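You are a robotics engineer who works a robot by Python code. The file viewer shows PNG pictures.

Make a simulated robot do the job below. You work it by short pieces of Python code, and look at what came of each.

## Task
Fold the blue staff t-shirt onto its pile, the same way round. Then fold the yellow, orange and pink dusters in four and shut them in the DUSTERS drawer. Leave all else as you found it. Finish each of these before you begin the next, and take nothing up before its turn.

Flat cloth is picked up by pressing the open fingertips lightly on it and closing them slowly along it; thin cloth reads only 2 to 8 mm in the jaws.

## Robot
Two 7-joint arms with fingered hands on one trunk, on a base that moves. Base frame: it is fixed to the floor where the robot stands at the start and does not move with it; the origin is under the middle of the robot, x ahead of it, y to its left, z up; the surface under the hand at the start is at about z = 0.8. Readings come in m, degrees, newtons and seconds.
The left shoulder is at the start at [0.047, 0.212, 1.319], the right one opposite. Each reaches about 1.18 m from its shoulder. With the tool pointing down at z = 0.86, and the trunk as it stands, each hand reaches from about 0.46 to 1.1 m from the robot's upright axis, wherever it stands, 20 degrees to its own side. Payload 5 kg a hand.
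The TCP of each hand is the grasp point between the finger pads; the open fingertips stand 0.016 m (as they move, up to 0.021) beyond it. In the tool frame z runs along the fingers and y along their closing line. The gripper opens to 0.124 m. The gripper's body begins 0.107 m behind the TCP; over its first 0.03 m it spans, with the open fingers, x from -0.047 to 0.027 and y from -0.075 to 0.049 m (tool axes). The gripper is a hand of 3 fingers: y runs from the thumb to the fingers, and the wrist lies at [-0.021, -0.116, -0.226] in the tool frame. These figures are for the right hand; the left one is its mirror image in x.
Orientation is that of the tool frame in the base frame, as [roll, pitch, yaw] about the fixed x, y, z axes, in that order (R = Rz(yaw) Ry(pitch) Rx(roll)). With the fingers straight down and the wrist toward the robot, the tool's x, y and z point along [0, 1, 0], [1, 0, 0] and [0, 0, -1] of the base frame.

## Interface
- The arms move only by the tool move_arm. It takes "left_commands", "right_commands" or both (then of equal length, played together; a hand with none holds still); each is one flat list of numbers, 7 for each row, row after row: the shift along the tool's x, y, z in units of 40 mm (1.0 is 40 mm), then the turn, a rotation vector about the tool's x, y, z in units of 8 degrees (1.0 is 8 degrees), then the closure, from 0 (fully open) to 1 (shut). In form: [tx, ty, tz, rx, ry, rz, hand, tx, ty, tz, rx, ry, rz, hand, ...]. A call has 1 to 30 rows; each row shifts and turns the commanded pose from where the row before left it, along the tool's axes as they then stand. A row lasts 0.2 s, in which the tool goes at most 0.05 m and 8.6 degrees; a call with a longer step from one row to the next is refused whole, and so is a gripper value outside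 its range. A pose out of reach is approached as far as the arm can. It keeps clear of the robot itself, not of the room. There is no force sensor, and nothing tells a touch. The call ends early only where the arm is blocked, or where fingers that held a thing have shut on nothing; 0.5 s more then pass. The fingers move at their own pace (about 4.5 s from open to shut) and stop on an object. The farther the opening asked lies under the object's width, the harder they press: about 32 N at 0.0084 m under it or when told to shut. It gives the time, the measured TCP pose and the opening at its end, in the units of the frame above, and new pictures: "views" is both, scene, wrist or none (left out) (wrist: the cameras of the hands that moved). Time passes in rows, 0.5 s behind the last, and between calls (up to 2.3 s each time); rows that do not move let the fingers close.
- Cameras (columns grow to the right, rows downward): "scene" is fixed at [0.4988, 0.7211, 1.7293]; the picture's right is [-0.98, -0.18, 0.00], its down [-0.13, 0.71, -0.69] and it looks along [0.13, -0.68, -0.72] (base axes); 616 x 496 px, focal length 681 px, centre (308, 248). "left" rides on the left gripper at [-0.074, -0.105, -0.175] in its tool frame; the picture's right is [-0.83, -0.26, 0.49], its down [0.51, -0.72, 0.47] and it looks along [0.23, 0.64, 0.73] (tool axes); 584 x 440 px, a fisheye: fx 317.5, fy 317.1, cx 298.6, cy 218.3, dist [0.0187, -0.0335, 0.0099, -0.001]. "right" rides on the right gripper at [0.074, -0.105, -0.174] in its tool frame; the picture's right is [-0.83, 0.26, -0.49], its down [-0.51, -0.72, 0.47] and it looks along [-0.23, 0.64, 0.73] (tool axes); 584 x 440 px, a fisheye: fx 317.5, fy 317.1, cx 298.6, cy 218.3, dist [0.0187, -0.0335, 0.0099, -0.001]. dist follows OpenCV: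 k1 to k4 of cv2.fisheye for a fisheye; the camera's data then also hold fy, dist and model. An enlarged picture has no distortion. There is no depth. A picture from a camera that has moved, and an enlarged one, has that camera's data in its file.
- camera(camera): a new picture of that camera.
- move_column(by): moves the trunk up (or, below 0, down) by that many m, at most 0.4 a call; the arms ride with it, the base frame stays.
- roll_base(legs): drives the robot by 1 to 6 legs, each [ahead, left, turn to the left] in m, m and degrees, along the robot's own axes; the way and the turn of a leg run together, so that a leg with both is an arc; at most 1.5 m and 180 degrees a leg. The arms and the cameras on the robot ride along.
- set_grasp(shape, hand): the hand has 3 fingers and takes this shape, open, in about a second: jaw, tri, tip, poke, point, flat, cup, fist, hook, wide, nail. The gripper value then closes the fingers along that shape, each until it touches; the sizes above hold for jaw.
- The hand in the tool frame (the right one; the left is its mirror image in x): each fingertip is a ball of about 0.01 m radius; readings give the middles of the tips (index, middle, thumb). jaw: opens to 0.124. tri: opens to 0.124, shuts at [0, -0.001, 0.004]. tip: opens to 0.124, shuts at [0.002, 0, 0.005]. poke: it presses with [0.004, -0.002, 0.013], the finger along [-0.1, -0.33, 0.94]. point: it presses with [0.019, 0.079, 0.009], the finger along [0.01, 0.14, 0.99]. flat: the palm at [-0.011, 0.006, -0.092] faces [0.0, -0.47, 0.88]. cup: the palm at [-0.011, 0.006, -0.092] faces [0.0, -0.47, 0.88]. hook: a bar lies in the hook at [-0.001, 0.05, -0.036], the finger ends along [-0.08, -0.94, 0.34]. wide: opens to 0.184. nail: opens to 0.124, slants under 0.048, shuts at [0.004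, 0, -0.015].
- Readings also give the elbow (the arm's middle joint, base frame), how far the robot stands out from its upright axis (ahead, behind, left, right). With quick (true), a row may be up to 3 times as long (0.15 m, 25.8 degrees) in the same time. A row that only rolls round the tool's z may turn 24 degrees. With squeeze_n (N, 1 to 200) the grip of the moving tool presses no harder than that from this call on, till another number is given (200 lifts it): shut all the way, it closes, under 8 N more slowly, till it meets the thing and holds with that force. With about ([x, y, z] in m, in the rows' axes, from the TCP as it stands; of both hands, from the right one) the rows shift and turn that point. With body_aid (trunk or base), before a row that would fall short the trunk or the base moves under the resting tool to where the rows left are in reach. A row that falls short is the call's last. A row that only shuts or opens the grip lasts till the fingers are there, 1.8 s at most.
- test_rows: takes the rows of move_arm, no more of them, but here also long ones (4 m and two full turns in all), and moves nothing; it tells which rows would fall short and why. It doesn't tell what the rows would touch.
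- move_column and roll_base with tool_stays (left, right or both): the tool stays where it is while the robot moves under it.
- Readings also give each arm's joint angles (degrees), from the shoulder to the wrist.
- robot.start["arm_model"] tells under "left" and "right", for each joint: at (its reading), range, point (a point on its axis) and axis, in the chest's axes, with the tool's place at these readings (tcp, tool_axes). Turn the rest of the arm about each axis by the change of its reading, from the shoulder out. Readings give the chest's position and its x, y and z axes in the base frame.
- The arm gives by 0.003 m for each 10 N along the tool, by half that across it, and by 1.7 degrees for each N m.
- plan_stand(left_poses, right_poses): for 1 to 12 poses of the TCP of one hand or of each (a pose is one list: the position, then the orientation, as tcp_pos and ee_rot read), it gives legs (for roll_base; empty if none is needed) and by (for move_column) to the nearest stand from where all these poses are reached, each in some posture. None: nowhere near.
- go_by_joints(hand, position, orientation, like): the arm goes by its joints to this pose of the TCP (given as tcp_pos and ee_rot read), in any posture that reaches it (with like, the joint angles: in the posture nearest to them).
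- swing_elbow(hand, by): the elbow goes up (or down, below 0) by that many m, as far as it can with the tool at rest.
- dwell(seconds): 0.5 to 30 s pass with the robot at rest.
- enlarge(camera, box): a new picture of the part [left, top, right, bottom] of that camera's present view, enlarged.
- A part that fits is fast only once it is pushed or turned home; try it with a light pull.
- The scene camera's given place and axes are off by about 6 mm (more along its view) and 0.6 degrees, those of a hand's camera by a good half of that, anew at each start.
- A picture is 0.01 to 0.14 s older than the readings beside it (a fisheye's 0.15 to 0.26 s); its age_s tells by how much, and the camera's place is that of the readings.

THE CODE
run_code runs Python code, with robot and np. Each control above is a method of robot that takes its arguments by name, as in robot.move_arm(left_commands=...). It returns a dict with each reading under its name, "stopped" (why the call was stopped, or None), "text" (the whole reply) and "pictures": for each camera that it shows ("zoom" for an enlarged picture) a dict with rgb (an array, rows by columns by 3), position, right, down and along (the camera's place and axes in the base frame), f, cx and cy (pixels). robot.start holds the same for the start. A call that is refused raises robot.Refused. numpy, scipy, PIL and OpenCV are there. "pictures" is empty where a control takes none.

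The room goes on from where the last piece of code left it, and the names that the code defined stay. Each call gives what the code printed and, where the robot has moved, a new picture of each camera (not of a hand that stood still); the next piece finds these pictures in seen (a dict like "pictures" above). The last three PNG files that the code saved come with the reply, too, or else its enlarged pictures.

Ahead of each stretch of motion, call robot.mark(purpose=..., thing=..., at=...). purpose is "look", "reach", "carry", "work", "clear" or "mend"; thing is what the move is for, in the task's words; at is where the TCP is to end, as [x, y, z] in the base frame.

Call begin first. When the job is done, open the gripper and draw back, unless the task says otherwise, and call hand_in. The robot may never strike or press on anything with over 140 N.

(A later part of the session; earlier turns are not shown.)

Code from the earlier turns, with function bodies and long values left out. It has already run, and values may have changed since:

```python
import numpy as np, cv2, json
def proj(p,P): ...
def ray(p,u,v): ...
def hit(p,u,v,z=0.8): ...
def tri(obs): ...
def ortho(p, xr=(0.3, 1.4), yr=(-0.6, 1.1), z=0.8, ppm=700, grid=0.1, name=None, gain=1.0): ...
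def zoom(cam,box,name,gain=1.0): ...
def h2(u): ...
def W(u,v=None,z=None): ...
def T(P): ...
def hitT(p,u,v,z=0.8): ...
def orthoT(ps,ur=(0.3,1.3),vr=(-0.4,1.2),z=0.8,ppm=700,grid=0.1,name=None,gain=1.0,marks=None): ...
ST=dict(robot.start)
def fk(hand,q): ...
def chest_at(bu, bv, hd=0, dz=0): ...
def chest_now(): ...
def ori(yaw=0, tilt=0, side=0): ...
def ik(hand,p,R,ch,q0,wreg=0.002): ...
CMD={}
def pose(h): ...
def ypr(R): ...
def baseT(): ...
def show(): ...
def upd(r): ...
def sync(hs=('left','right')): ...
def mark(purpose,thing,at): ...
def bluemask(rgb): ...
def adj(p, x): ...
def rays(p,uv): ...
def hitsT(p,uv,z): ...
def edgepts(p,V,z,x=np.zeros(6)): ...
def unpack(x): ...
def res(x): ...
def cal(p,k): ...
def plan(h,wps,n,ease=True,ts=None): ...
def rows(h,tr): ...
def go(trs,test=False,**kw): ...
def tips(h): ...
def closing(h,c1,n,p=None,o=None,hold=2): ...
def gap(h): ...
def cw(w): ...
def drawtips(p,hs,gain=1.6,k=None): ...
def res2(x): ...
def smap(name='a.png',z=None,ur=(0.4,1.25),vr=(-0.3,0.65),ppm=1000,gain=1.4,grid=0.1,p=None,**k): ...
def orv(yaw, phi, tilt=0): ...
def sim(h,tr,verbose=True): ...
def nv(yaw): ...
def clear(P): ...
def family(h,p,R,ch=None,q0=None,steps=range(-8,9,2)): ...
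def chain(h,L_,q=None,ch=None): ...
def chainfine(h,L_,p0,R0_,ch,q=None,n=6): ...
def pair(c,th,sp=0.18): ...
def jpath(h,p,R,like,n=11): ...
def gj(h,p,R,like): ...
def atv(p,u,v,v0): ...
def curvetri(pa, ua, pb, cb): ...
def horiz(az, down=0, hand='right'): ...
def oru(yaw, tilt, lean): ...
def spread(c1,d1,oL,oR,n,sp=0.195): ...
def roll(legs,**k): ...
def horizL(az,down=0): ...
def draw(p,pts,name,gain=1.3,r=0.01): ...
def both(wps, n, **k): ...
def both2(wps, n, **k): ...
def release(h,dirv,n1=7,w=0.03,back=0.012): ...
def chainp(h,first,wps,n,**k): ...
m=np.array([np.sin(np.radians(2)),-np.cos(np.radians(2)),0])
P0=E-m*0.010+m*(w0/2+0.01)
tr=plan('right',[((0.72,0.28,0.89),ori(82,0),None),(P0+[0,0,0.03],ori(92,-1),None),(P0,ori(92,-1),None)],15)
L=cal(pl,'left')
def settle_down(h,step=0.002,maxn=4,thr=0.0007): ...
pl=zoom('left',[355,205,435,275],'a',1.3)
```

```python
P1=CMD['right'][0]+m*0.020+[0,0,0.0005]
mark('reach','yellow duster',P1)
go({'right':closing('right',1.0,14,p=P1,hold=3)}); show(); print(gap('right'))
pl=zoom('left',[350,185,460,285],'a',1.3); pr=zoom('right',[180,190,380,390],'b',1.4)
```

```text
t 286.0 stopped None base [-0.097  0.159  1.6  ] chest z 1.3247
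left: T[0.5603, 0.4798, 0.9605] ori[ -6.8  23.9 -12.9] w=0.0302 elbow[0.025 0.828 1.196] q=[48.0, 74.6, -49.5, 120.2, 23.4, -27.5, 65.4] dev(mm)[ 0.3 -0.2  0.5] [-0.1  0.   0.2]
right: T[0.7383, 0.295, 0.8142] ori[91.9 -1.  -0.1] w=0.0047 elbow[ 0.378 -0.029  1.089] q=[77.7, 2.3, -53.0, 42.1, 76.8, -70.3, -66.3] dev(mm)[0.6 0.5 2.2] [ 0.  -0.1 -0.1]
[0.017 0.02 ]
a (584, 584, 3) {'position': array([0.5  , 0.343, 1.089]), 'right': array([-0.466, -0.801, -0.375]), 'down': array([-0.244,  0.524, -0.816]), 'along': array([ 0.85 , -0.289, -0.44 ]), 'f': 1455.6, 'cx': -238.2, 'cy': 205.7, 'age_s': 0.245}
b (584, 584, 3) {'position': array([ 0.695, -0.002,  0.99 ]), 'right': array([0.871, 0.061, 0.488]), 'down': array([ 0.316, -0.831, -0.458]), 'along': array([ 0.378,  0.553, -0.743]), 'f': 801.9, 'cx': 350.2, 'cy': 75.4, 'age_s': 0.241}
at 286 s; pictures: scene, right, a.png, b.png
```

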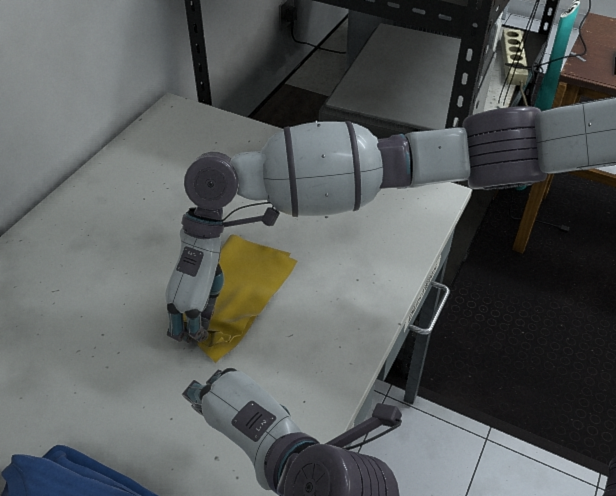

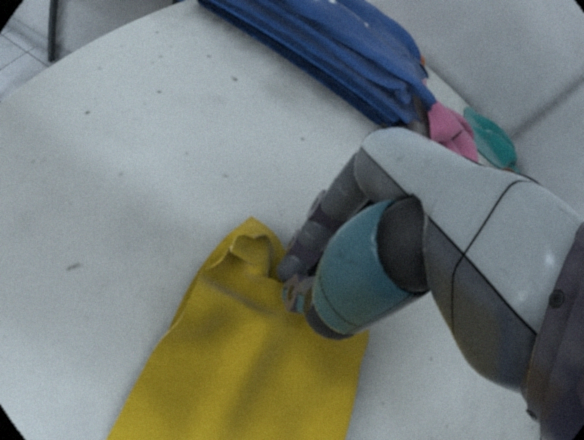

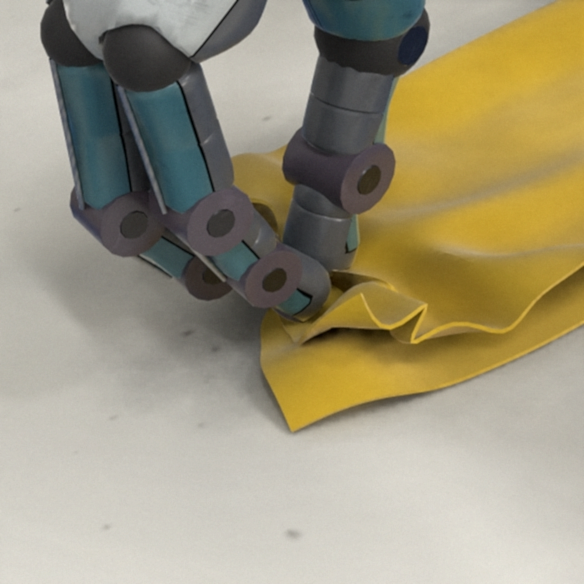

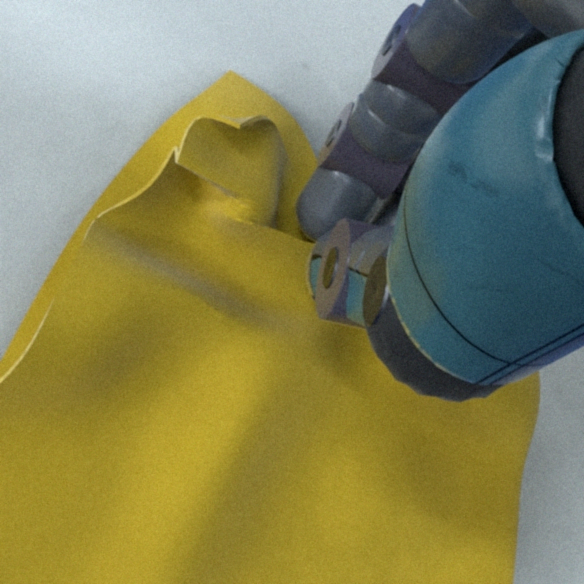

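```python
pl=zoom('left',[380,220,430,265],'a',1.4); ps=zoom('scene',[160,300,240,365],'b',1.6)
ps2=zoom('scene',[130,200,330,380],'c',1.3)
orthoT([cal(ps2,'scene')],ur=(0.6,0.9),vr=(0,0.4),z=0.807,ppm=1600,grid=0.05,name='c.png',gain=1.3)
print(ST['right_fingertips'])
```

```text
a (584, 584, 3) {'position': array([0.5  , 0.343, 1.089]), 'right': array([-0.466, -0.801, -0.375]), 'down': array([-0.244,  0.524, -0.816]), 'along': array([ 0.85 , -0.289, -0.44 ]), 'f': 2178.6, 'cx': -474.2, 'cy': 114.7, 'age_s': 0.245}
b (496, 616, 3) {'position': array([0.499, 0.721, 1.729]), 'right': array([-0.983, -0.185,  0.   ]), 'down': array([-0.133,  0.709, -0.692]), 'along': array([ 0.128, -0.68 , -0.722]), 'f': 5199.4, 'cx': 1132.1, 'cy': -396.8, 'age_s': 0.015}
c (496, 616, 3) {'position': array([0.499, 0.721, 1.729]), 'right': array([-0.983, -0.185,  0.   ]), 'down': array([-0.133,  0.709, -0.692]), 'along': array([ 0.128, -0.68 , -0.722]), 'f': 1877.6, 'cx': 522.9, 'cy': 132.3, 'age_s': 0.015}
[[0.0049, 0.0103, 0.0038], [-0.0165, 0.0098, 0.0022], [-0.0026, -0.0045, 0.0003]]
at 286 s; pictures: a.png, b.png, c.png
```

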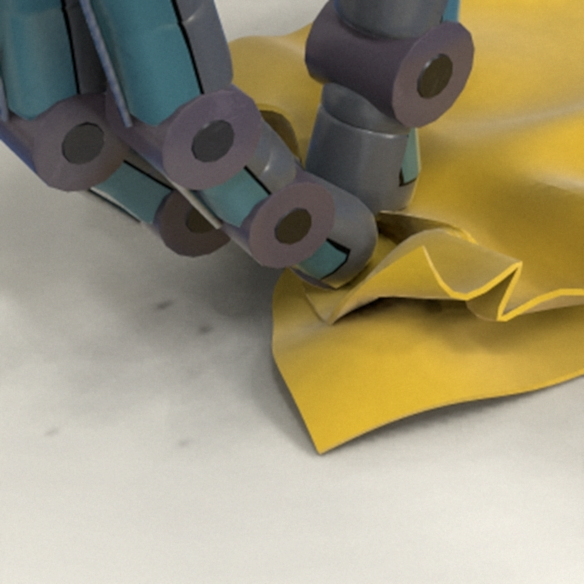

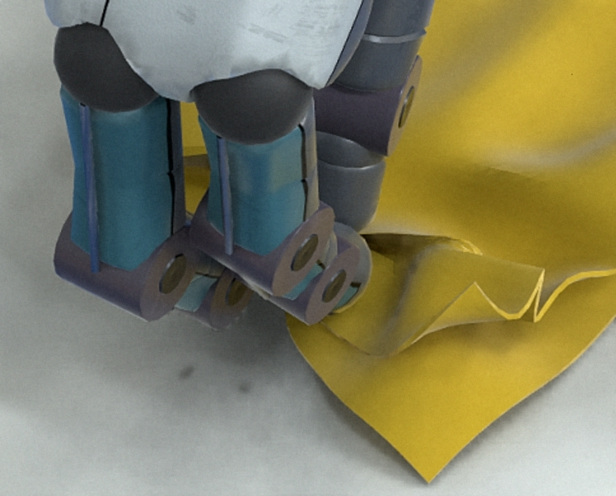

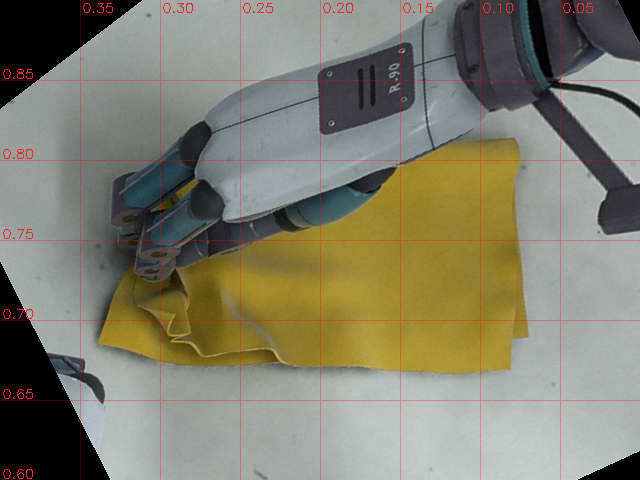

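```python
P2=CMD['right'][0]+m*0.008+[0,0,0.045]
mark('work','yellow duster',P2)
go({'right':plan('right',[(P2,None,None)],7)}); show(); print(gap('right'))
pl=zoom('left',[350,175,460,285],'a',1.3); pr=zoom('right',[160,190,400,430],'b',1.4); ps=zoom('scene',[130,240,290,380],'c',1.4)
```

```text
t 288.2 stopped None base [-0.097  0.159  1.6  ] chest z 1.3248
left: T[0.5608, 0.4798, 0.9606] ori[ -6.8  23.9 -12.9] w=0.0302 elbow[0.025 0.828 1.196] q=[48.0, 74.6, -49.5, 120.2, 23.4, -27.5, 65.4] dev(mm)[ 0.8 -0.2  0.6] [-0.1  0.   0.2]
right: T[0.7394, 0.2865, 0.8566] ori[91.9 -1.  -0. ] w=0.0027 elbow[ 0.384 -0.051  1.099] q=[79.1, 5.0, -53.8, 47.7, 77.9, -72.7, -62.2] dev(mm)[ 1.4 -0.  -0.4] [ 0.   0.  -0.1]
[0.017 0.02 ]
a (584, 584, 3) {'position': array([0.5  , 0.343, 1.089]), 'right': array([-0.467, -0.801, -0.375]), 'down': array([-0.245,  0.524, -0.816]), 'along': array([ 0.85 , -0.289, -0.44 ]), 'f': 1454.0, 'cx': -237.3, 'cy': 231.1, 'age_s': 0.223}
b (584, 584, 3) {'position': array([ 0.694, -0.011,  1.032]), 'right': array([0.871, 0.061, 0.487]), 'down': array([ 0.315, -0.832, -0.458]), 'along': array([ 0.377,  0.552, -0.744]), 'f': 612.5, 'cx': 343.0, 'cy': 58.6, 'age_s': 0.22}
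c (496, 616, 3) {'position': array([0.499, 0.721, 1.729]), 'right': array([-0.983, -0.185,  0.   ]), 'down': array([-0.133,  0.709, -0.692]), 'along': array([ 0.128, -0.68 , -0.722]), 'f': 2414.0, 'cx': 655.2, 'cy': 28.3, 'age_s': 0.027}
at 288 s; pictures: scene, right, a.png, b.png, c.png
```

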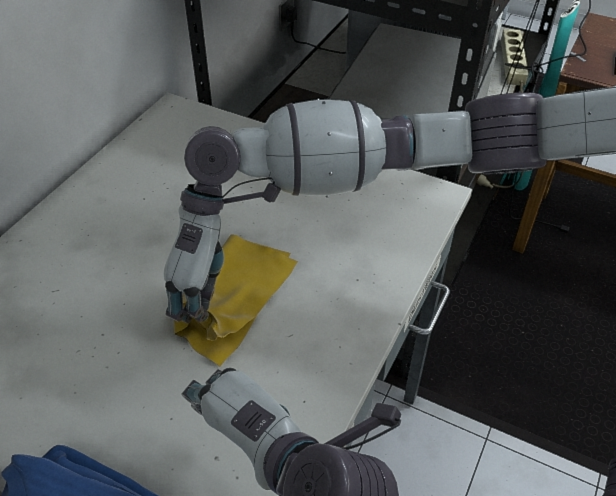

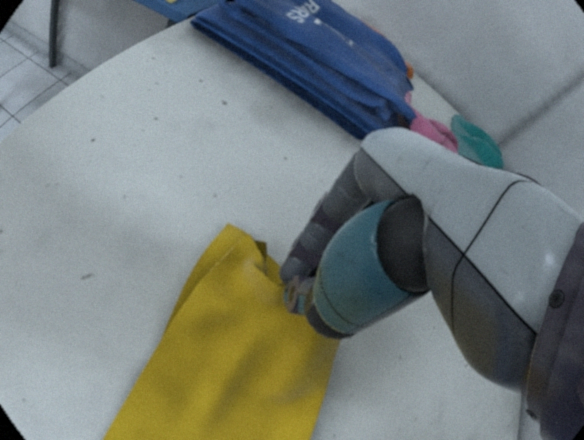

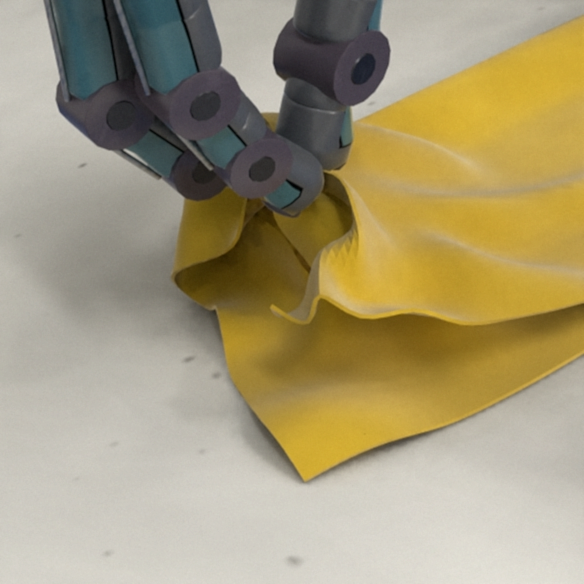

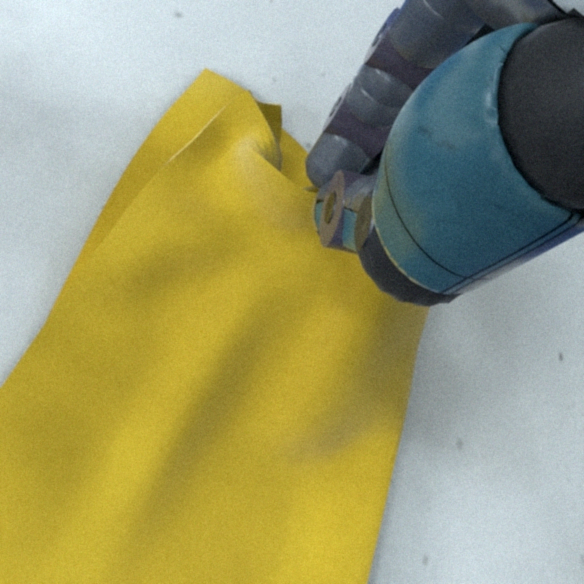

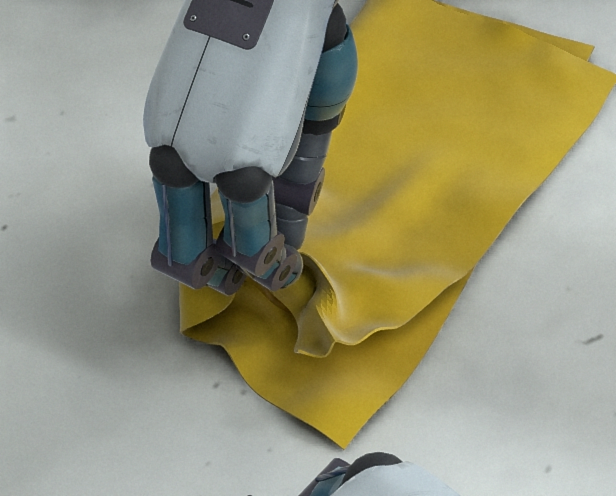

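```python
o=ori(92,0)
Pa=np.array([0.738,0.294,0.8195])
a=plan('right',[(Pa,o,None)],7)
n=11; b=[(Pa-m*0.027*(i+1)/n+np.array([0,0,-0.001]),o,cw(0.06*(i+1)/n)) for i in range(n)]
c=chainp('right',a+b,[((0.738,0.318,0.85),o,0.0),((0.742,0.21,0.865),o,0.0)],12)
r=go({'right':c},test=True)
if 'short' not in r['text']:
    mark('mend','yellow duster',Pa)
    go({'right':c}); show(); print(ST['right_fingertips'])
    pl=zoom('left',[340,130,560,300],'b',1.3); ps=zoom('scene',[130,200,330,380],'c',1.3)
    orthoT([cal(ps,'scene')],ur=(0.6,0.9),vr=(0,0.4),z=0.807,ppm=1600,grid=0.05,name='a.png',gain=1.3)
```

```text
right ik worst 0.0002 end q [ 78.  12. -52.  53.  80. -75. -64.] elbow [ 0.375 -0.112  1.091] wrist [0.767 0.095 1.091] clear: table 0.244 side table 0.447 rack 0.222 max v 0.206
right max step 0.017 0.2
every row is in reach
right fingertips at the last pose, as now bent (base frame): [[0.771, 0.007, 0.86], [0.79, 0.003, 0.86], [0.775, -0.008, 0.863]]
t 295.0 stopped None base [-0.097  0.159  1.6  ] chest z 1.3247
left: T[0.5608, 0.48, 0.9605] ori[ -6.8  23.9 -12.9] w=0.0302 elbow[0.025 0.828 1.196] q=[48.0, 74.6, -49.5, 120.2, 23.4, -27.5, 65.4] dev(mm)[ 0.8 -0.   0.5] [-0.1  0.   0.2]
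right: T[0.7428, 0.2106, 0.8646] ori[91.9  0.1  0. ] w=0.1173 elbow[ 0.376 -0.11   1.09 ] q=[77.3, 11.8, -51.0, 53.1, 79.9, -75.7, -64.3] dev(mm)[ 0.8  0.6 -0.4] [ 0.1  0.  -0.1]
[[0.0082, 0.0683, 0.0051], [-0.0158, 0.0713, 0.0052], [0.0008, -0.0717, 0.0017]]
b (584, 584, 3) {'position': array([0.5  , 0.343, 1.089]), 'right': array([-0.467, -0.801, -0.375]), 'down': array([-0.245,  0.524, -0.816]), 'along': array([ 0.85 , -0.289, -0.44 ]), 'f': 588.8, 'cx': -77.3, 'cy': 300.7, 'age_s': 0.241}
c (496, 616, 3) {'position': array([0.499, 0.721, 1.729]), 'right': array([-0.983, -0.185,  0.   ]), 'down': array([-0.133,  0.709, -0.692]), 'along': array([ 0.128, -0.68 , -0.722]), 'f': 1877.6, 'cx': 522.9, 'cy': 132.3, 'age_s': 0.023}
at 296 s; pictures: scene, right, b.png, c.png, a.png
```

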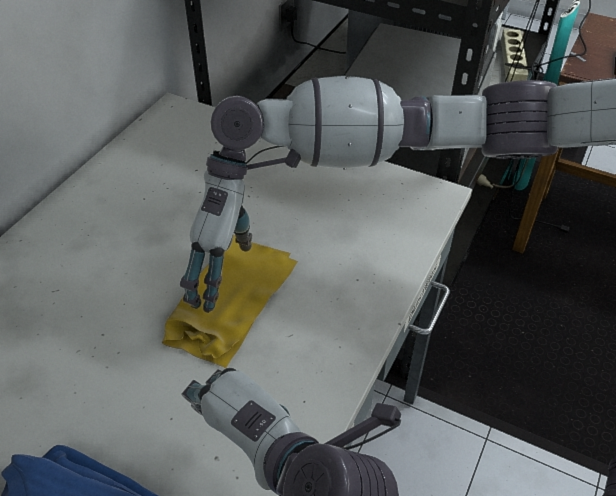

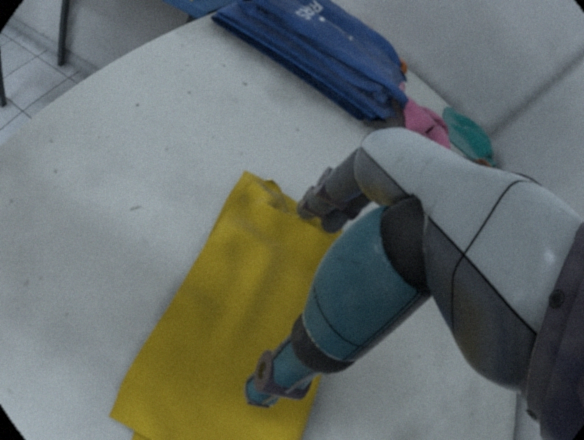

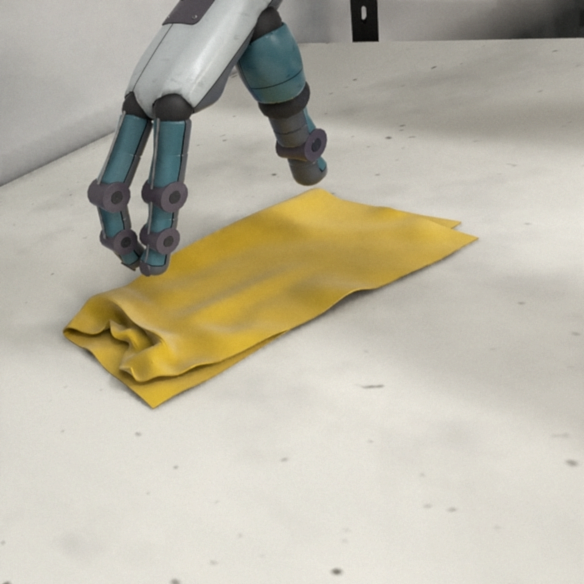

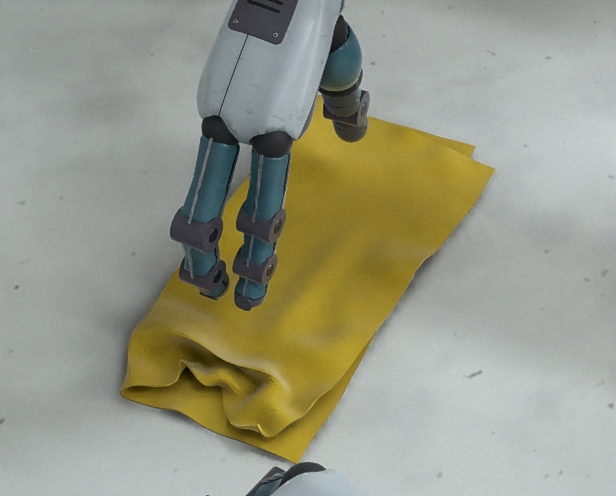

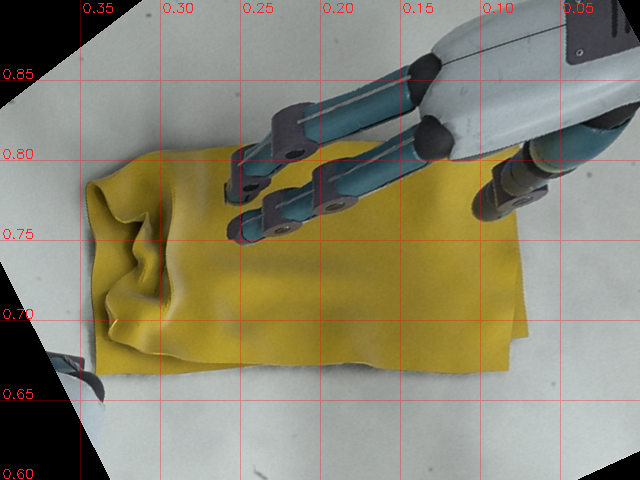

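```python
o=ori(92,3)
Pa=np.array([0.741,0.2445,0.8150])
a=plan('right',[(Pa+[0,0,0.03],o,cw(0.055)),(Pa,o,cw(0.055))],15,ts=[0.7,1])
n=14; b=[(Pa-m*0.0335*(i+1)/n,o,cw(0.055+0.069*(i+1)/n)) for i in range(n)]
mark('mend','yellow duster',b[-1][0])
go({'right':a}); show(); 
go({'right':b+[b[-1]]}); show(); print(ST['right_fingertips'])
pl=zoom('left',[340,130,560,300],'b',1.3); ps=zoom('scene',[130,200,330,380],'c',1.3)
orthoT([cal(ps,'scene')],ur=(0.6,0.9),vr=(0,0.4),z=0.807,ppm=1600,grid=0.05,name='a.png',gain=1.3)
```

```text
t 299.9 stopped None base [-0.097  0.159  1.6  ] chest z 1.3249
left: T[0.5608, 0.4798, 0.9605] ori[ -6.8  23.9 -12.9] w=0.0302 elbow[0.025 0.828 1.196] q=[48.0, 74.6, -49.5, 120.2, 23.4, -27.6, 65.4] dev(mm)[ 0.8 -0.2  0.5] [-0.1  0.   0.2]
right: T[0.7419, 0.245, 0.8146] ori[91.8  2.9 -0.1] w=0.0534 elbow[ 0.37  -0.076  1.076] q=[75.7, 7.6, -51.0, 46.1, 81.1, -71.0, -69.6] dev(mm)[ 0.9  0.5 -0.4] [-0.1 -0.1 -0.2]
t 303.5 stopped None base [-0.097  0.159  1.6  ] chest z 1.3249
left: T[0.5608, 0.4797, 0.9606] ori[ -6.8  23.9 -12.9] w=0.0302 elbow[0.025 0.828 1.196] q=[48.0, 74.6, -49.5, 120.2, 23.4, -27.5, 65.4] dev(mm)[ 0.8 -0.3  0.6] [-0.1  0.   0.2]
right: T[0.7411, 0.2779, 0.8151] ori[91.8  2.9 -0.1] w=0.1217 elbow[ 0.374 -0.05   1.081] q=[76.4, 4.5, -51.2, 43.5, 80.0, -70.0, -69.1] dev(mm)[ 1.3 -0.   0.1] [-0.1 -0.1 -0.2]
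[[0.009, 0.0709, 0.004], [-0.0158, 0.0717, 0.005], [0.0002, -0.0737, 0.0021]]
b (584, 584, 3) {'position': array([0.5  , 0.343, 1.089]), 'right': array([-0.467, -0.801, -0.375]), 'down': array([-0.245,  0.524, -0.816]), 'along': array([ 0.85 , -0.289, -0.44 ]), 'f': 588.8, 'cx': -77.3, 'cy': 300.7, 'age_s': 0.238}
c (496, 616, 3) {'position': array([0.499, 0.721, 1.729]), 'right': array([-0.983, -0.185,  0.   ]), 'down': array([-0.133,  0.709, -0.692]), 'along': array([ 0.128, -0.68 , -0.722]), 'f': 1877.6, 'cx': 522.9, 'cy': 132.3, 'age_s': 0.041}
at 304 s; pictures: scene, right, b.png, c.png, a.png
```

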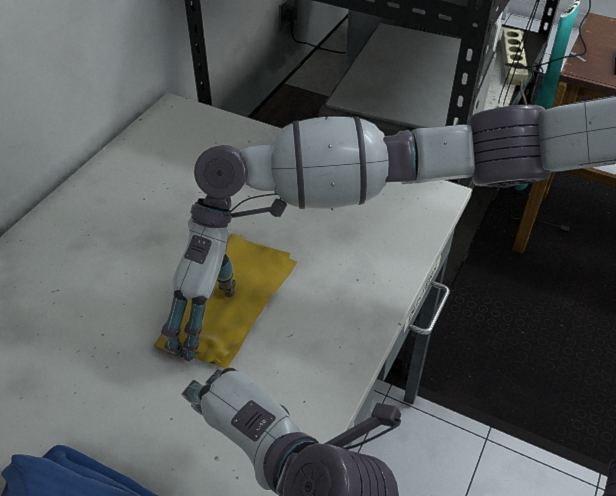

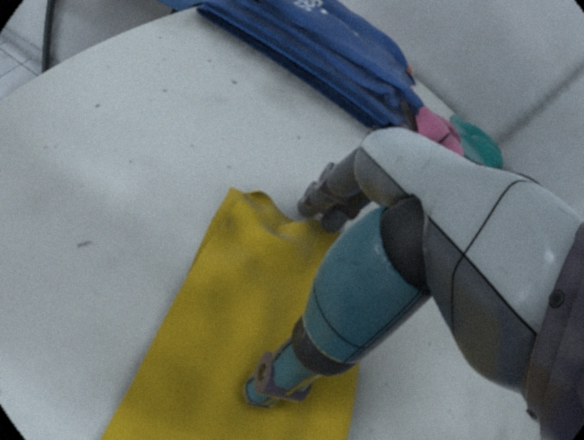

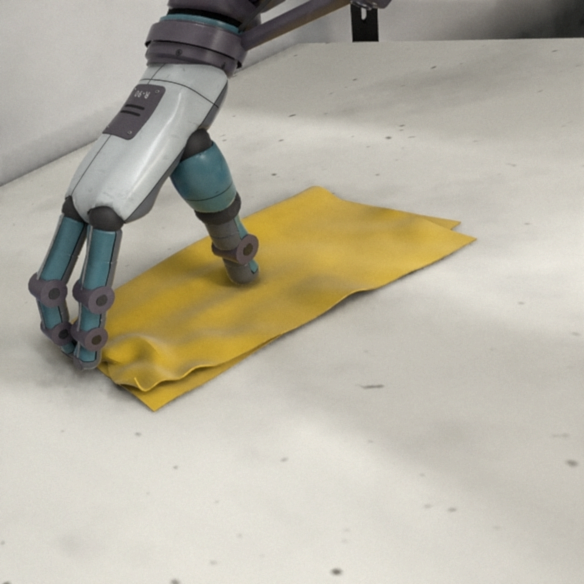

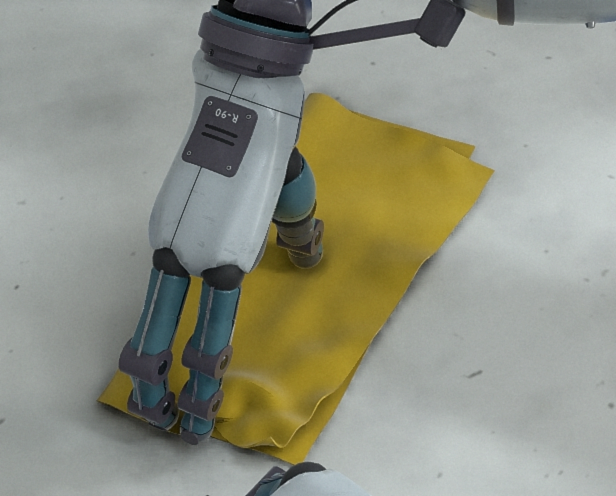

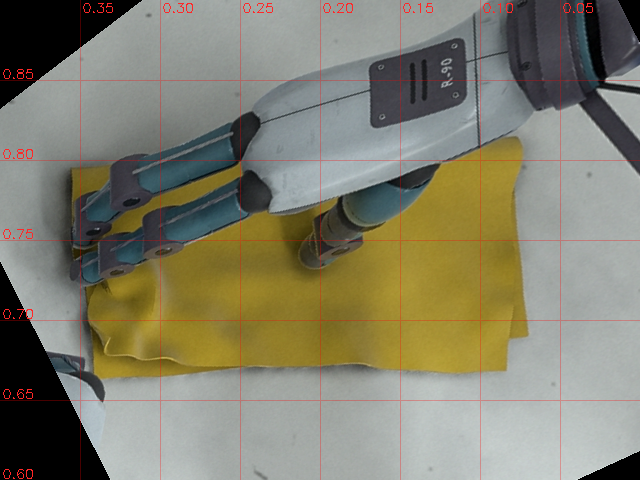

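```python
o=ori(92,1.8)
Pc=np.array([0.737,0.212,0.8105])
a=plan('right',[((0.741,0.275,0.845),o,None),(Pc+[0,0,0.03],o,None),(Pc,o,None)],12)
mark('reach','yellow duster',Pc)
go({'right':a}); show()
b=plan('right',[((0.722,0.197,0.8105),ori(62,1.8),None)],9)
mark('work','yellow duster',(0.545,0.14,0.811))
go({'right':b}); show(); print(ST['right_fingertips'])
pl=zoom('left',[340,130,560,300],'b',1.3); ps=zoom('scene',[130,200,330,380],'c',1.3)
orthoT([cal(ps,'scene')],ur=(0.55,0.9),vr=(0,0.4),z=0.807,ppm=1600,grid=0.05,name='a.png',gain=1.3)
```

```text
t 306.4 stopped None base [-0.097  0.159  1.6  ] chest z 1.3248
left: T[0.5604, 0.4799, 0.9607] ori[ -6.8  23.9 -12.9] w=0.0302 elbow[0.025 0.828 1.196] q=[48.0, 74.6, -49.5, 120.2, 23.4, -27.5, 65.4] dev(mm)[ 0.4 -0.1  0.7] [-0.1  0.   0.2]
right: T[0.7375, 0.2121, 0.8111] ori[91.8  1.6 -0.3] w=0.117 elbow[ 0.364 -0.102  1.069] q=[74.6, 10.8, -51.0, 49.6, 80.6, -72.0, -69.0] dev(mm)[0.5 0.1 0.6] [-0.2 -0.3 -0.2]
t 309.0 stopped None base [-0.097  0.159  1.6  ] chest z 1.3245
left: T[0.5606, 0.4798, 0.9606] ori[ -6.8  23.9 -12.9] w=0.0302 elbow[0.025 0.828 1.196] q=[48.0, 74.6, -49.5, 120.3, 23.4, -27.6, 65.4] dev(mm)[ 0.6 -0.2  0.6] [-0.1  0.   0.2]
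right: T[0.7228, 0.1975, 0.8116] ori[62.2  1.6 -0.2] w=0.1115 elbow[ 0.32  -0.174  1.028] q=[67.2, 19.3, -51.8, 70.8, 63.6, -58.9, -28.4] dev(mm)[0.8 0.5 1.1] [-0.3 -0.1  0.2]
[[0.009, 0.0709, 0.004], [-0.0158, 0.0724, 0.0052], [0.0013, -0.0704, 0.0005]]
b (584, 584, 3) {'position': array([0.5  , 0.343, 1.089]), 'right': array([-0.466, -0.801, -0.375]), 'down': array([-0.244,  0.524, -0.816]), 'along': array([ 0.85 , -0.289, -0.44 ]), 'f': 588.8, 'cx': -77.3, 'cy': 300.7, 'age_s': 0.235}
c (496, 616, 3) {'position': array([0.499, 0.721, 1.729]), 'right': array([-0.983, -0.185,  0.   ]), 'down': array([-0.133,  0.709, -0.692]), 'along': array([ 0.128, -0.68 , -0.722]), 'f': 1877.6, 'cx': 522.9, 'cy': 132.3, 'age_s': 0.04}
at 310 s; pictures: scene, right, b.png, c.png, a.png
```

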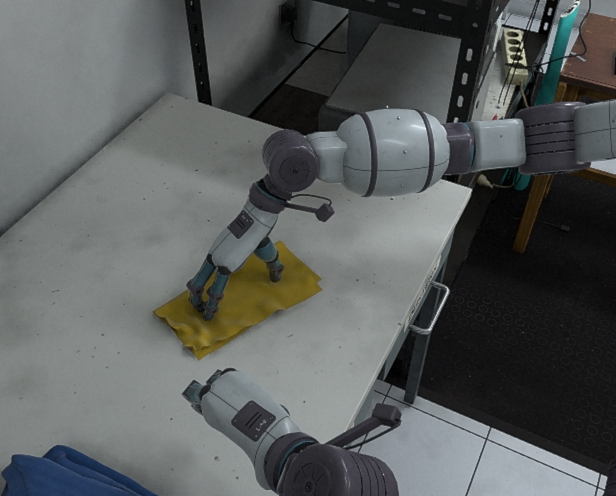

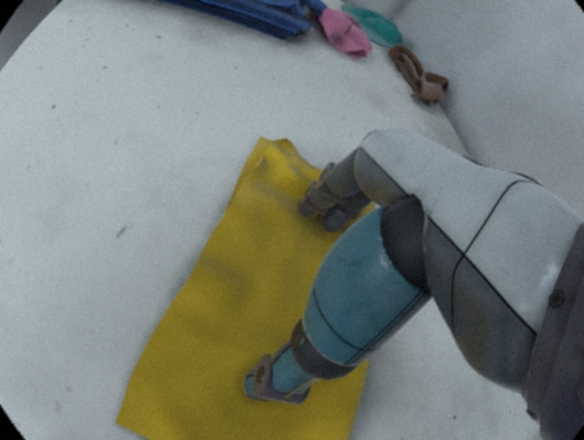

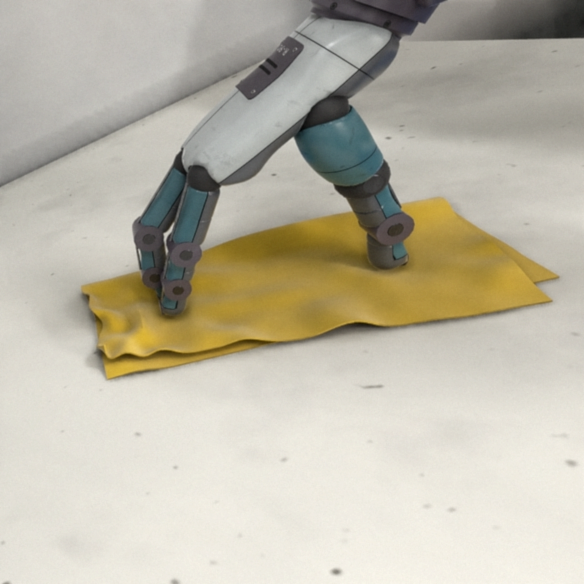

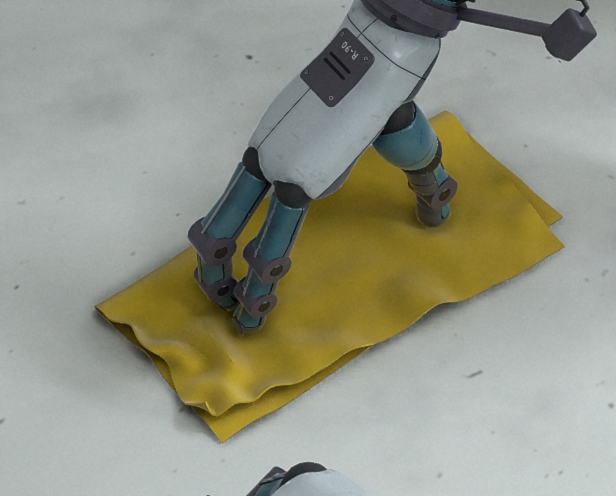

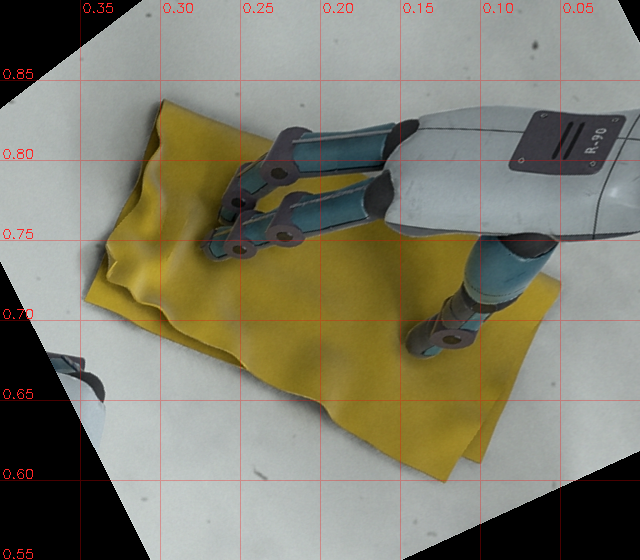

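```python
b=plan('right',[((0.69,0.165,0.8108),ori(28,0.8),None),((0.635,0.145,0.8108),ori(0,0.8),None)],18)
r=go({'right':b},test=True)
if 'short' not in r['text']:
    go({'right':b}); show(); print(ST['right_fingertips'])
    pl=zoom('left',[400,150,584,330],'b',1.3); ps=zoom('scene',[200,200,400,380],'c',1.3)
    orthoT([cal(ps,'scene')],ur=(0.42,0.82),vr=(-0.05,0.35),z=0.807,ppm=1500,grid=0.05,name='a.png',gain=1.3)
```

```text
right ik worst 0.0001 end q [ 51.  21. -46.  99.  10. -80.  49.] elbow [ 0.222 -0.195  0.944] wrist [0.516 0.124 1.035] clear: table 0.202 side table 0.513 rack 0.201 max v 0.124
right max step 0.008 4.4
every row is in reach
right fingertips at the last pose, as now bent (base frame): [[0.722, -0.046, 0.808], [0.717, -0.071, 0.807], [0.587, -0.016, 0.808]]
t 316.5 stopped None base [-0.097  0.159  1.6  ] chest z 1.325
left: T[0.5606, 0.4798, 0.9607] ori[ -6.8  23.9 -12.9] w=0.0302 elbow[0.025 0.828 1.196] q=[48.0, 74.6, -49.5, 120.2, 23.4, -27.5, 65.4] dev(mm)[ 0.6 -0.2  0.7] [-0.1  0.   0.2]
right: T[0.6364, 0.1456, 0.8128] ori[0.2 1.  0.1] w=0.114 elbow[ 0.224 -0.197  0.947] q=[50.9, 21.7, -46.5, 99.2, 9.8, -80.1, 48.9] dev(mm)[1.4 0.6 2. ] [ 0.1 -0.2  0.2]
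[[0.009, 0.0709, 0.004], [-0.0158, 0.0724, 0.0052], [-0.0004, -0.0698, 0.002]]
b (584, 584, 3) {'position': array([0.5  , 0.343, 1.089]), 'right': array([-0.466, -0.801, -0.375]), 'down': array([-0.245,  0.524, -0.816]), 'along': array([ 0.85 , -0.289, -0.44 ]), 'f': 568.3, 'cx': -188.1, 'cy': 228.8, 'age_s': 0.231}
c (496, 616, 3) {'position': array([0.499, 0.721, 1.729]), 'right': array([-0.983, -0.185,  0.   ]), 'down': array([-0.133,  0.709, -0.692]), 'along': array([ 0.128, -0.68 , -0.722]), 'f': 1877.6, 'cx': 330.0, 'cy': 132.3, 'age_s': 0.046}
at 318 s; pictures: scene, right, b.png, c.png, a.png
```

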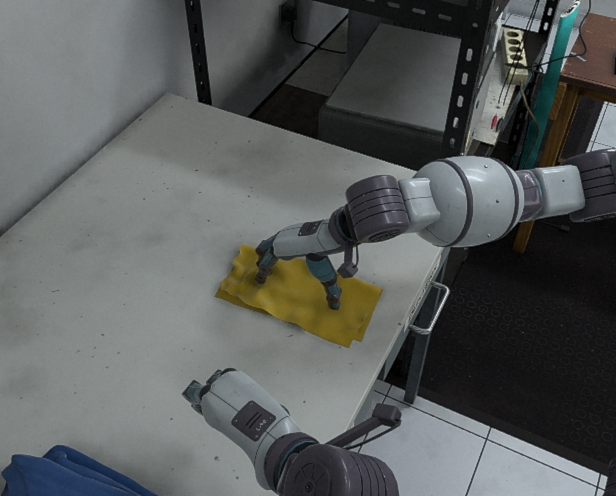

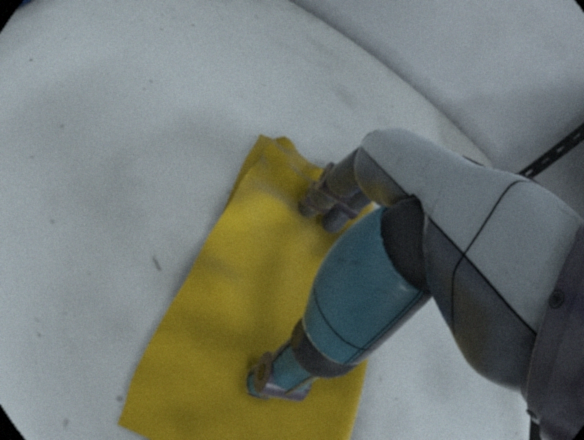

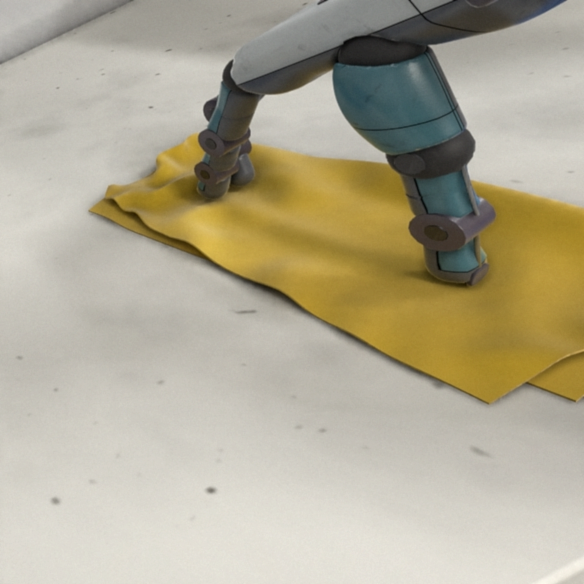

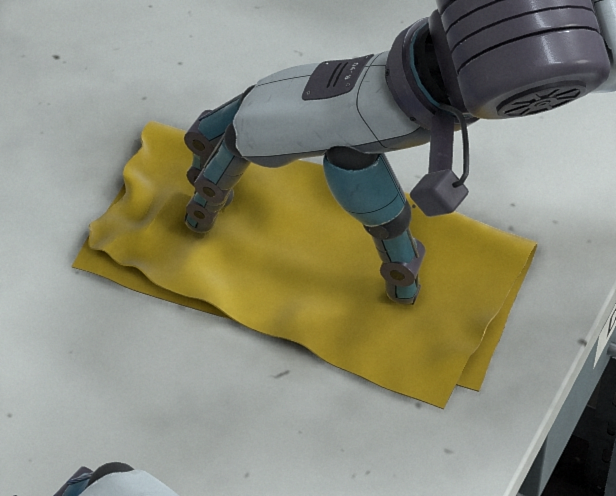

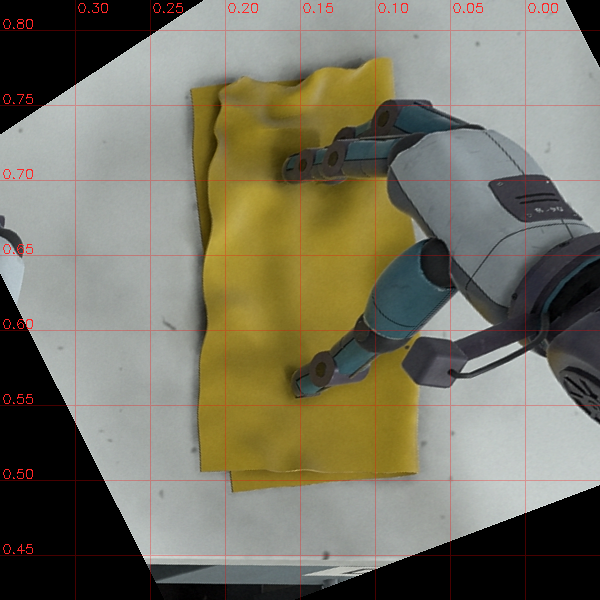

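```python
b=plan('right',[((0.536,0.143,0.8115),ori(-2.5,0.8),None)],10)
r=go({'right':b},test=True)
if 'short' not in r['text']:
    mark('work','yellow duster',b[-1][0])
    go({'right':b}); show()
    ps=zoom('scene',[330,270,450,380],'c',1.4); ps2=zoom('scene',[240,200,460,390],'b',1.3)
    orthoT([cal(ps2,'scene')],ur=(0.35,0.75),vr=(-0.05,0.35),z=0.803,ppm=1500,grid=0.05,name='a.png',gain=1.3)
```

```text
right ik worst 0.0001 end q [ 43.  25. -48. 113.   4. -88.  55.] elbow [ 0.168 -0.223  0.923] wrist [0.416 0.127 1.035] clear: table 0.204 side table 0.511 rack 0.269 max v 0.127
right max step 0.013 0.3
every row is in reach
right fingertips at the last pose, as now bent (base frame): [[0.626, -0.024, 0.808], [0.618, -0.048, 0.807], [0.493, 0.012, 0.808]]
t 322.3 stopped None base [-0.097  0.159  1.6  ] chest z 1.325
left: T[0.5606, 0.4798, 0.961] ori[ -6.8  23.9 -12.9] w=0.0302 elbow[0.025 0.828 1.196] q=[48.0, 74.6, -49.5, 120.2, 23.4, -27.5, 65.4] dev(mm)[ 0.6 -0.2  1. ] [-0.1  0.   0.2]
right: T[0.537, 0.1437, 0.8134] ori[-2.6  0.9 -0.1] w=0.1128 elbow[ 0.168 -0.22   0.922] q=[43.1, 24.5, -47.5, 113.0, 4.1, -88.0, 54.9] dev(mm)[1.  0.7 1.9] [-0.1 -0.1 -0.1]
c (496, 616, 3) {'position': array([0.499, 0.721, 1.729]), 'right': array([-0.983, -0.185,  0.   ]), 'down': array([-0.133,  0.709, -0.692]), 'along': array([ 0.128, -0.68 , -0.722]), 'f': 3072.4, 'cx': -61.7, 'cy': -99.2, 'age_s': 0.017}
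b (496, 616, 3) {'position': array([0.499, 0.721, 1.729]), 'right': array([-0.983, -0.185,  0.   ]), 'down': array([-0.133,  0.709, -0.692]), 'along': array([ 0.128, -0.68 , -0.722]), 'f': 1778.7, 'cx': 198.4, 'cy': 125.3, 'age_s': 0.046}
at 323 s; pictures: scene, right, c.png, b.png, a.png
```

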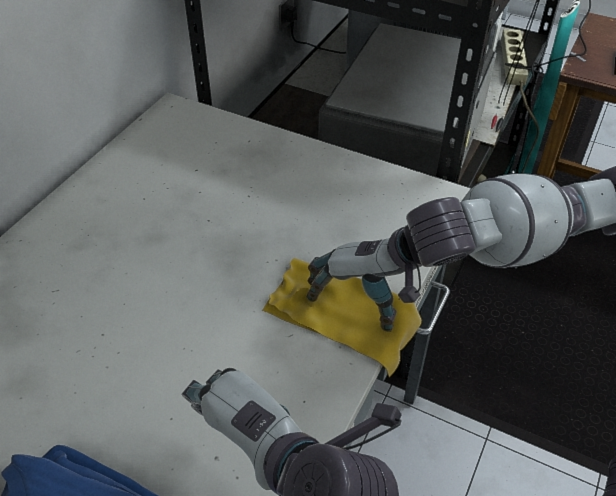

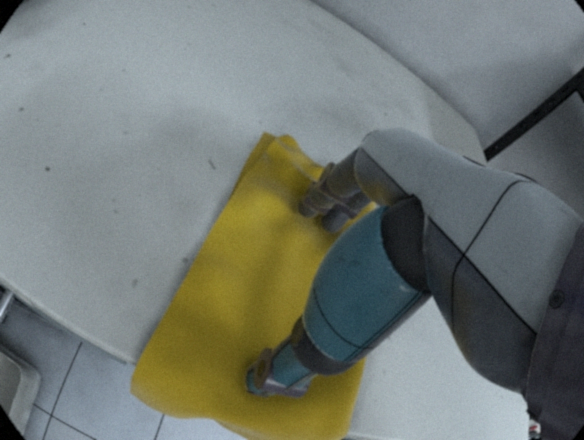

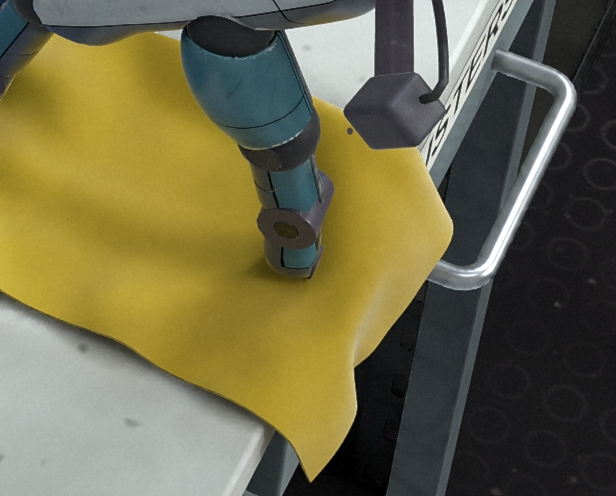

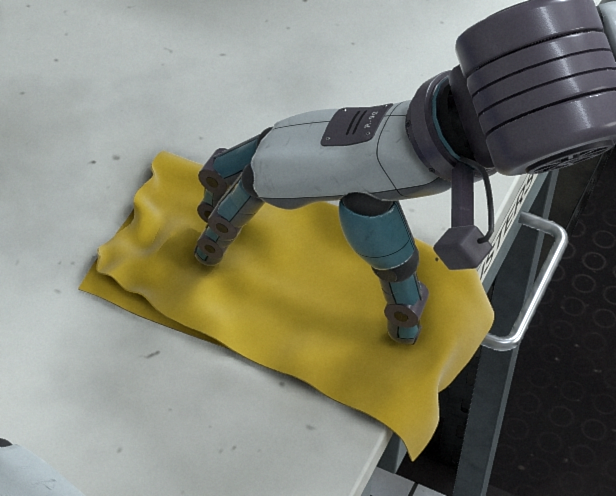

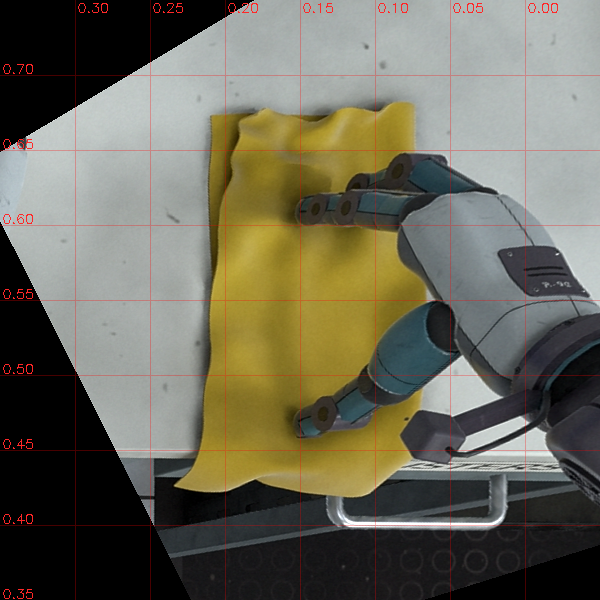

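```python
print({k:v for k,v in ST.items() if 'stand' in k or 'out' in k or 'chest' in k})
for yw,tl in ((0,45),(0,60),(0,70),(15,60),(25,60),(15,70)):
    o=ori(yw,tl)
    tr=plan('right',[((0.53,0.143,0.85),ori(0,5),cw(0.06)),((0.42,0.143,0.86),ori(yw,tl*0.6),None),((0.385,0.143,0.79),o,None),((0.425,0.143,0.785),o,None)],24)
    r=robot.test_rows(right_commands=rows('right',tr)); print(yw,tl,r['text'][:200].replace('\n',' | ')); sim('right',tr)
```

```text
{'stands out': [0.73, 0.26, 0.76, 0.48], 'chest position': [-0.0225, 0.1715, 1.325], 'chest axes': [[0.9177, -0.2323, -0.3223], [0.2454, 0.9694, 0.0], [0.3124, -0.0791, 0.9466]], "left joints allow a turn about the tool's z of": [10.0, -130.0], "right joints allow a turn about the tool's z of": [90.0, -250.0]}
0 45 every row is in reach | right fingertips at the last pose, as now bent (base frame): [[0.503, 0.015, 0.832], [0.497, -0.009, 0.833], [0.4, 0.035, 0.732]]
right ik worst 0.0001 end q [ 24.  33. -64. 118. -63. -69.  88.] elbow [ 0.015 -0.286  0.904] wrist [0.184 0.122 0.863] clear: table 0.23 side table 0.463 rack 0.305 max v 0.126
0 60 every row is in reach | right fingertips at the last pose, as now bent (base frame): [[0.489, 0.019, 0.845], [0.483, -0.005, 0.845], [0.415, 0.03, 0.721]]
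right ik worst 0.0002 end q [ 23.  32. -67. 110. -85. -71. 102.] elbow [ 0.008 -0.278  0.898] wrist [0.172 0.122 0.798] clear: table 0.232 side table 0.458 rack 0.305 max v 0.126
0 70 every row is in reach | right fingertips at the last pose, as now bent (base frame): [[0.479, 0.022, 0.85], [0.473, -0.003, 0.851], [0.427, 0.027, 0.716]]
right ik worst 0.0001 end q [ 23.  31. -68. 103. -97. -74. 110.] elbow [ 0.012 -0.267  0.893] wrist [0.174 0.122 0.753] clear: table 0.233 side table 0.458 rack 0.305 max v 0.126
15 60 every row is in reach | right fingertips at the last pose, as now bent (base frame): [[0.488, 0.029, 0.844], [0.489, 0.004, 0.845], [0.415, 0.021, 0.722]]
right ik worst 0.0002 end q [ 15.  36. -55. 111. -93. -48. 111.] elbow [-0.041 -0.306  0.912] wrist [0.186 0.057 0.798] clear: table 0.232 side table 0.516 rack 0.305 max v 0.126
25 60 every row is in reach | right fingertips at the last pose, as now bent (base frame): [[0.486, 0.036, 0.844], [0.491, 0.012, 0.845], [0.415, 0.015, 0.722]]
right ik worst 0.0002 end q [   8.   34.  -42.  111. -108.  -29.  126.] elbow [-0.086 -0.299  0.909] wrist [0.205 0.017 0.798] clear: table 0.232 side table 0.516 rack 0.305 max v 0.126
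15 70 every row is in reach | right fingertips at the last pose, as now bent (base frame): [[0.477, 0.029, 0.85], [0.478, 0.005, 0.851], [0.427, 0.021, 0.717]]
right ik worst 0.0002 end q [  17.   35.  -58.  105. -108.  -55.  124.] elbow [-0.028 -0.298  0.907] wrist [0.188 0.057 0.753] clear: table 0.233 side table 0.516 rack 0.305 max v 0.126
at 328 s; pictures: scene, right
```

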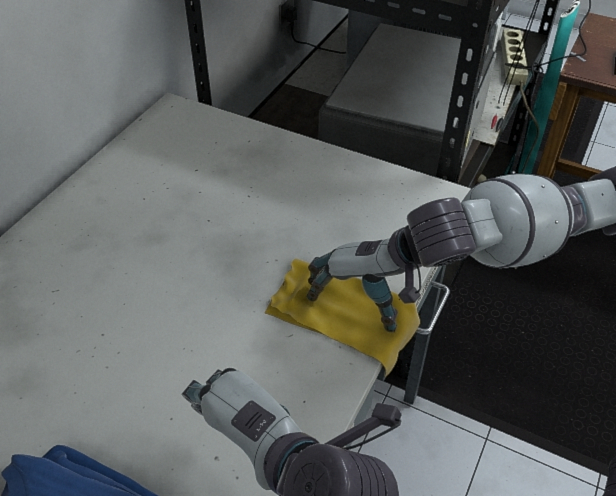

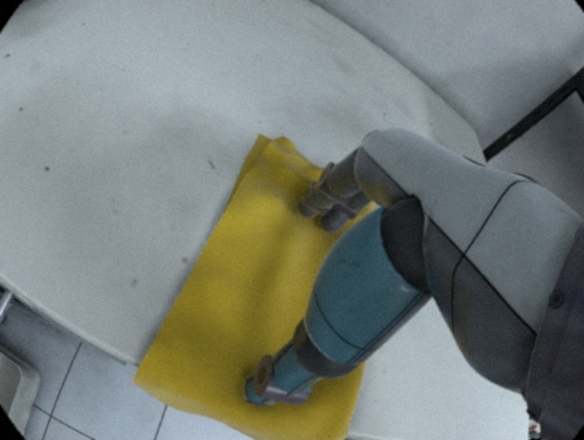

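```python
upd(robot.camera(camera='scene')) if False else None
ps=zoom('scene',[350,280,450,380],'c',1.6); ps2=zoom('scene',[240,200,460,390],'b',1.3)
orthoT([cal(ps2,'scene')],ur=(0.35,0.75),vr=(-0.05,0.35),z=0.803,ppm=1500,grid=0.05,name='a.png',gain=1.3)
pl=zoom('left',[400,250,584,440],'b',1.6)
```

```text
c (496, 616, 3) {'position': array([0.499, 0.721, 1.729]), 'right': array([-0.983, -0.185,  0.   ]), 'down': array([-0.133,  0.709, -0.692]), 'along': array([ 0.128, -0.68 , -0.722]), 'f': 3379.6, 'cx': -148.3, 'cy': -158.7, 'age_s': 0.017}
b (496, 616, 3) {'position': array([0.499, 0.721, 1.729]), 'right': array([-0.983, -0.185,  0.   ]), 'down': array([-0.133,  0.709, -0.692]), 'along': array([ 0.128, -0.68 , -0.722]), 'f': 1778.7, 'cx': 198.4, 'cy': 125.3, 'age_s': 0.017}
b (584, 584, 3) {'position': array([0.5  , 0.343, 1.089]), 'right': array([-0.466, -0.801, -0.375]), 'down': array([-0.244,  0.524, -0.816]), 'along': array([ 0.85 , -0.289, -0.44 ]), 'f': 286.2, 'cx': -29.9, 'cy': -29.9, 'age_s': 0.248}
at 328 s; pictures: c.png, a.png, b.png
```

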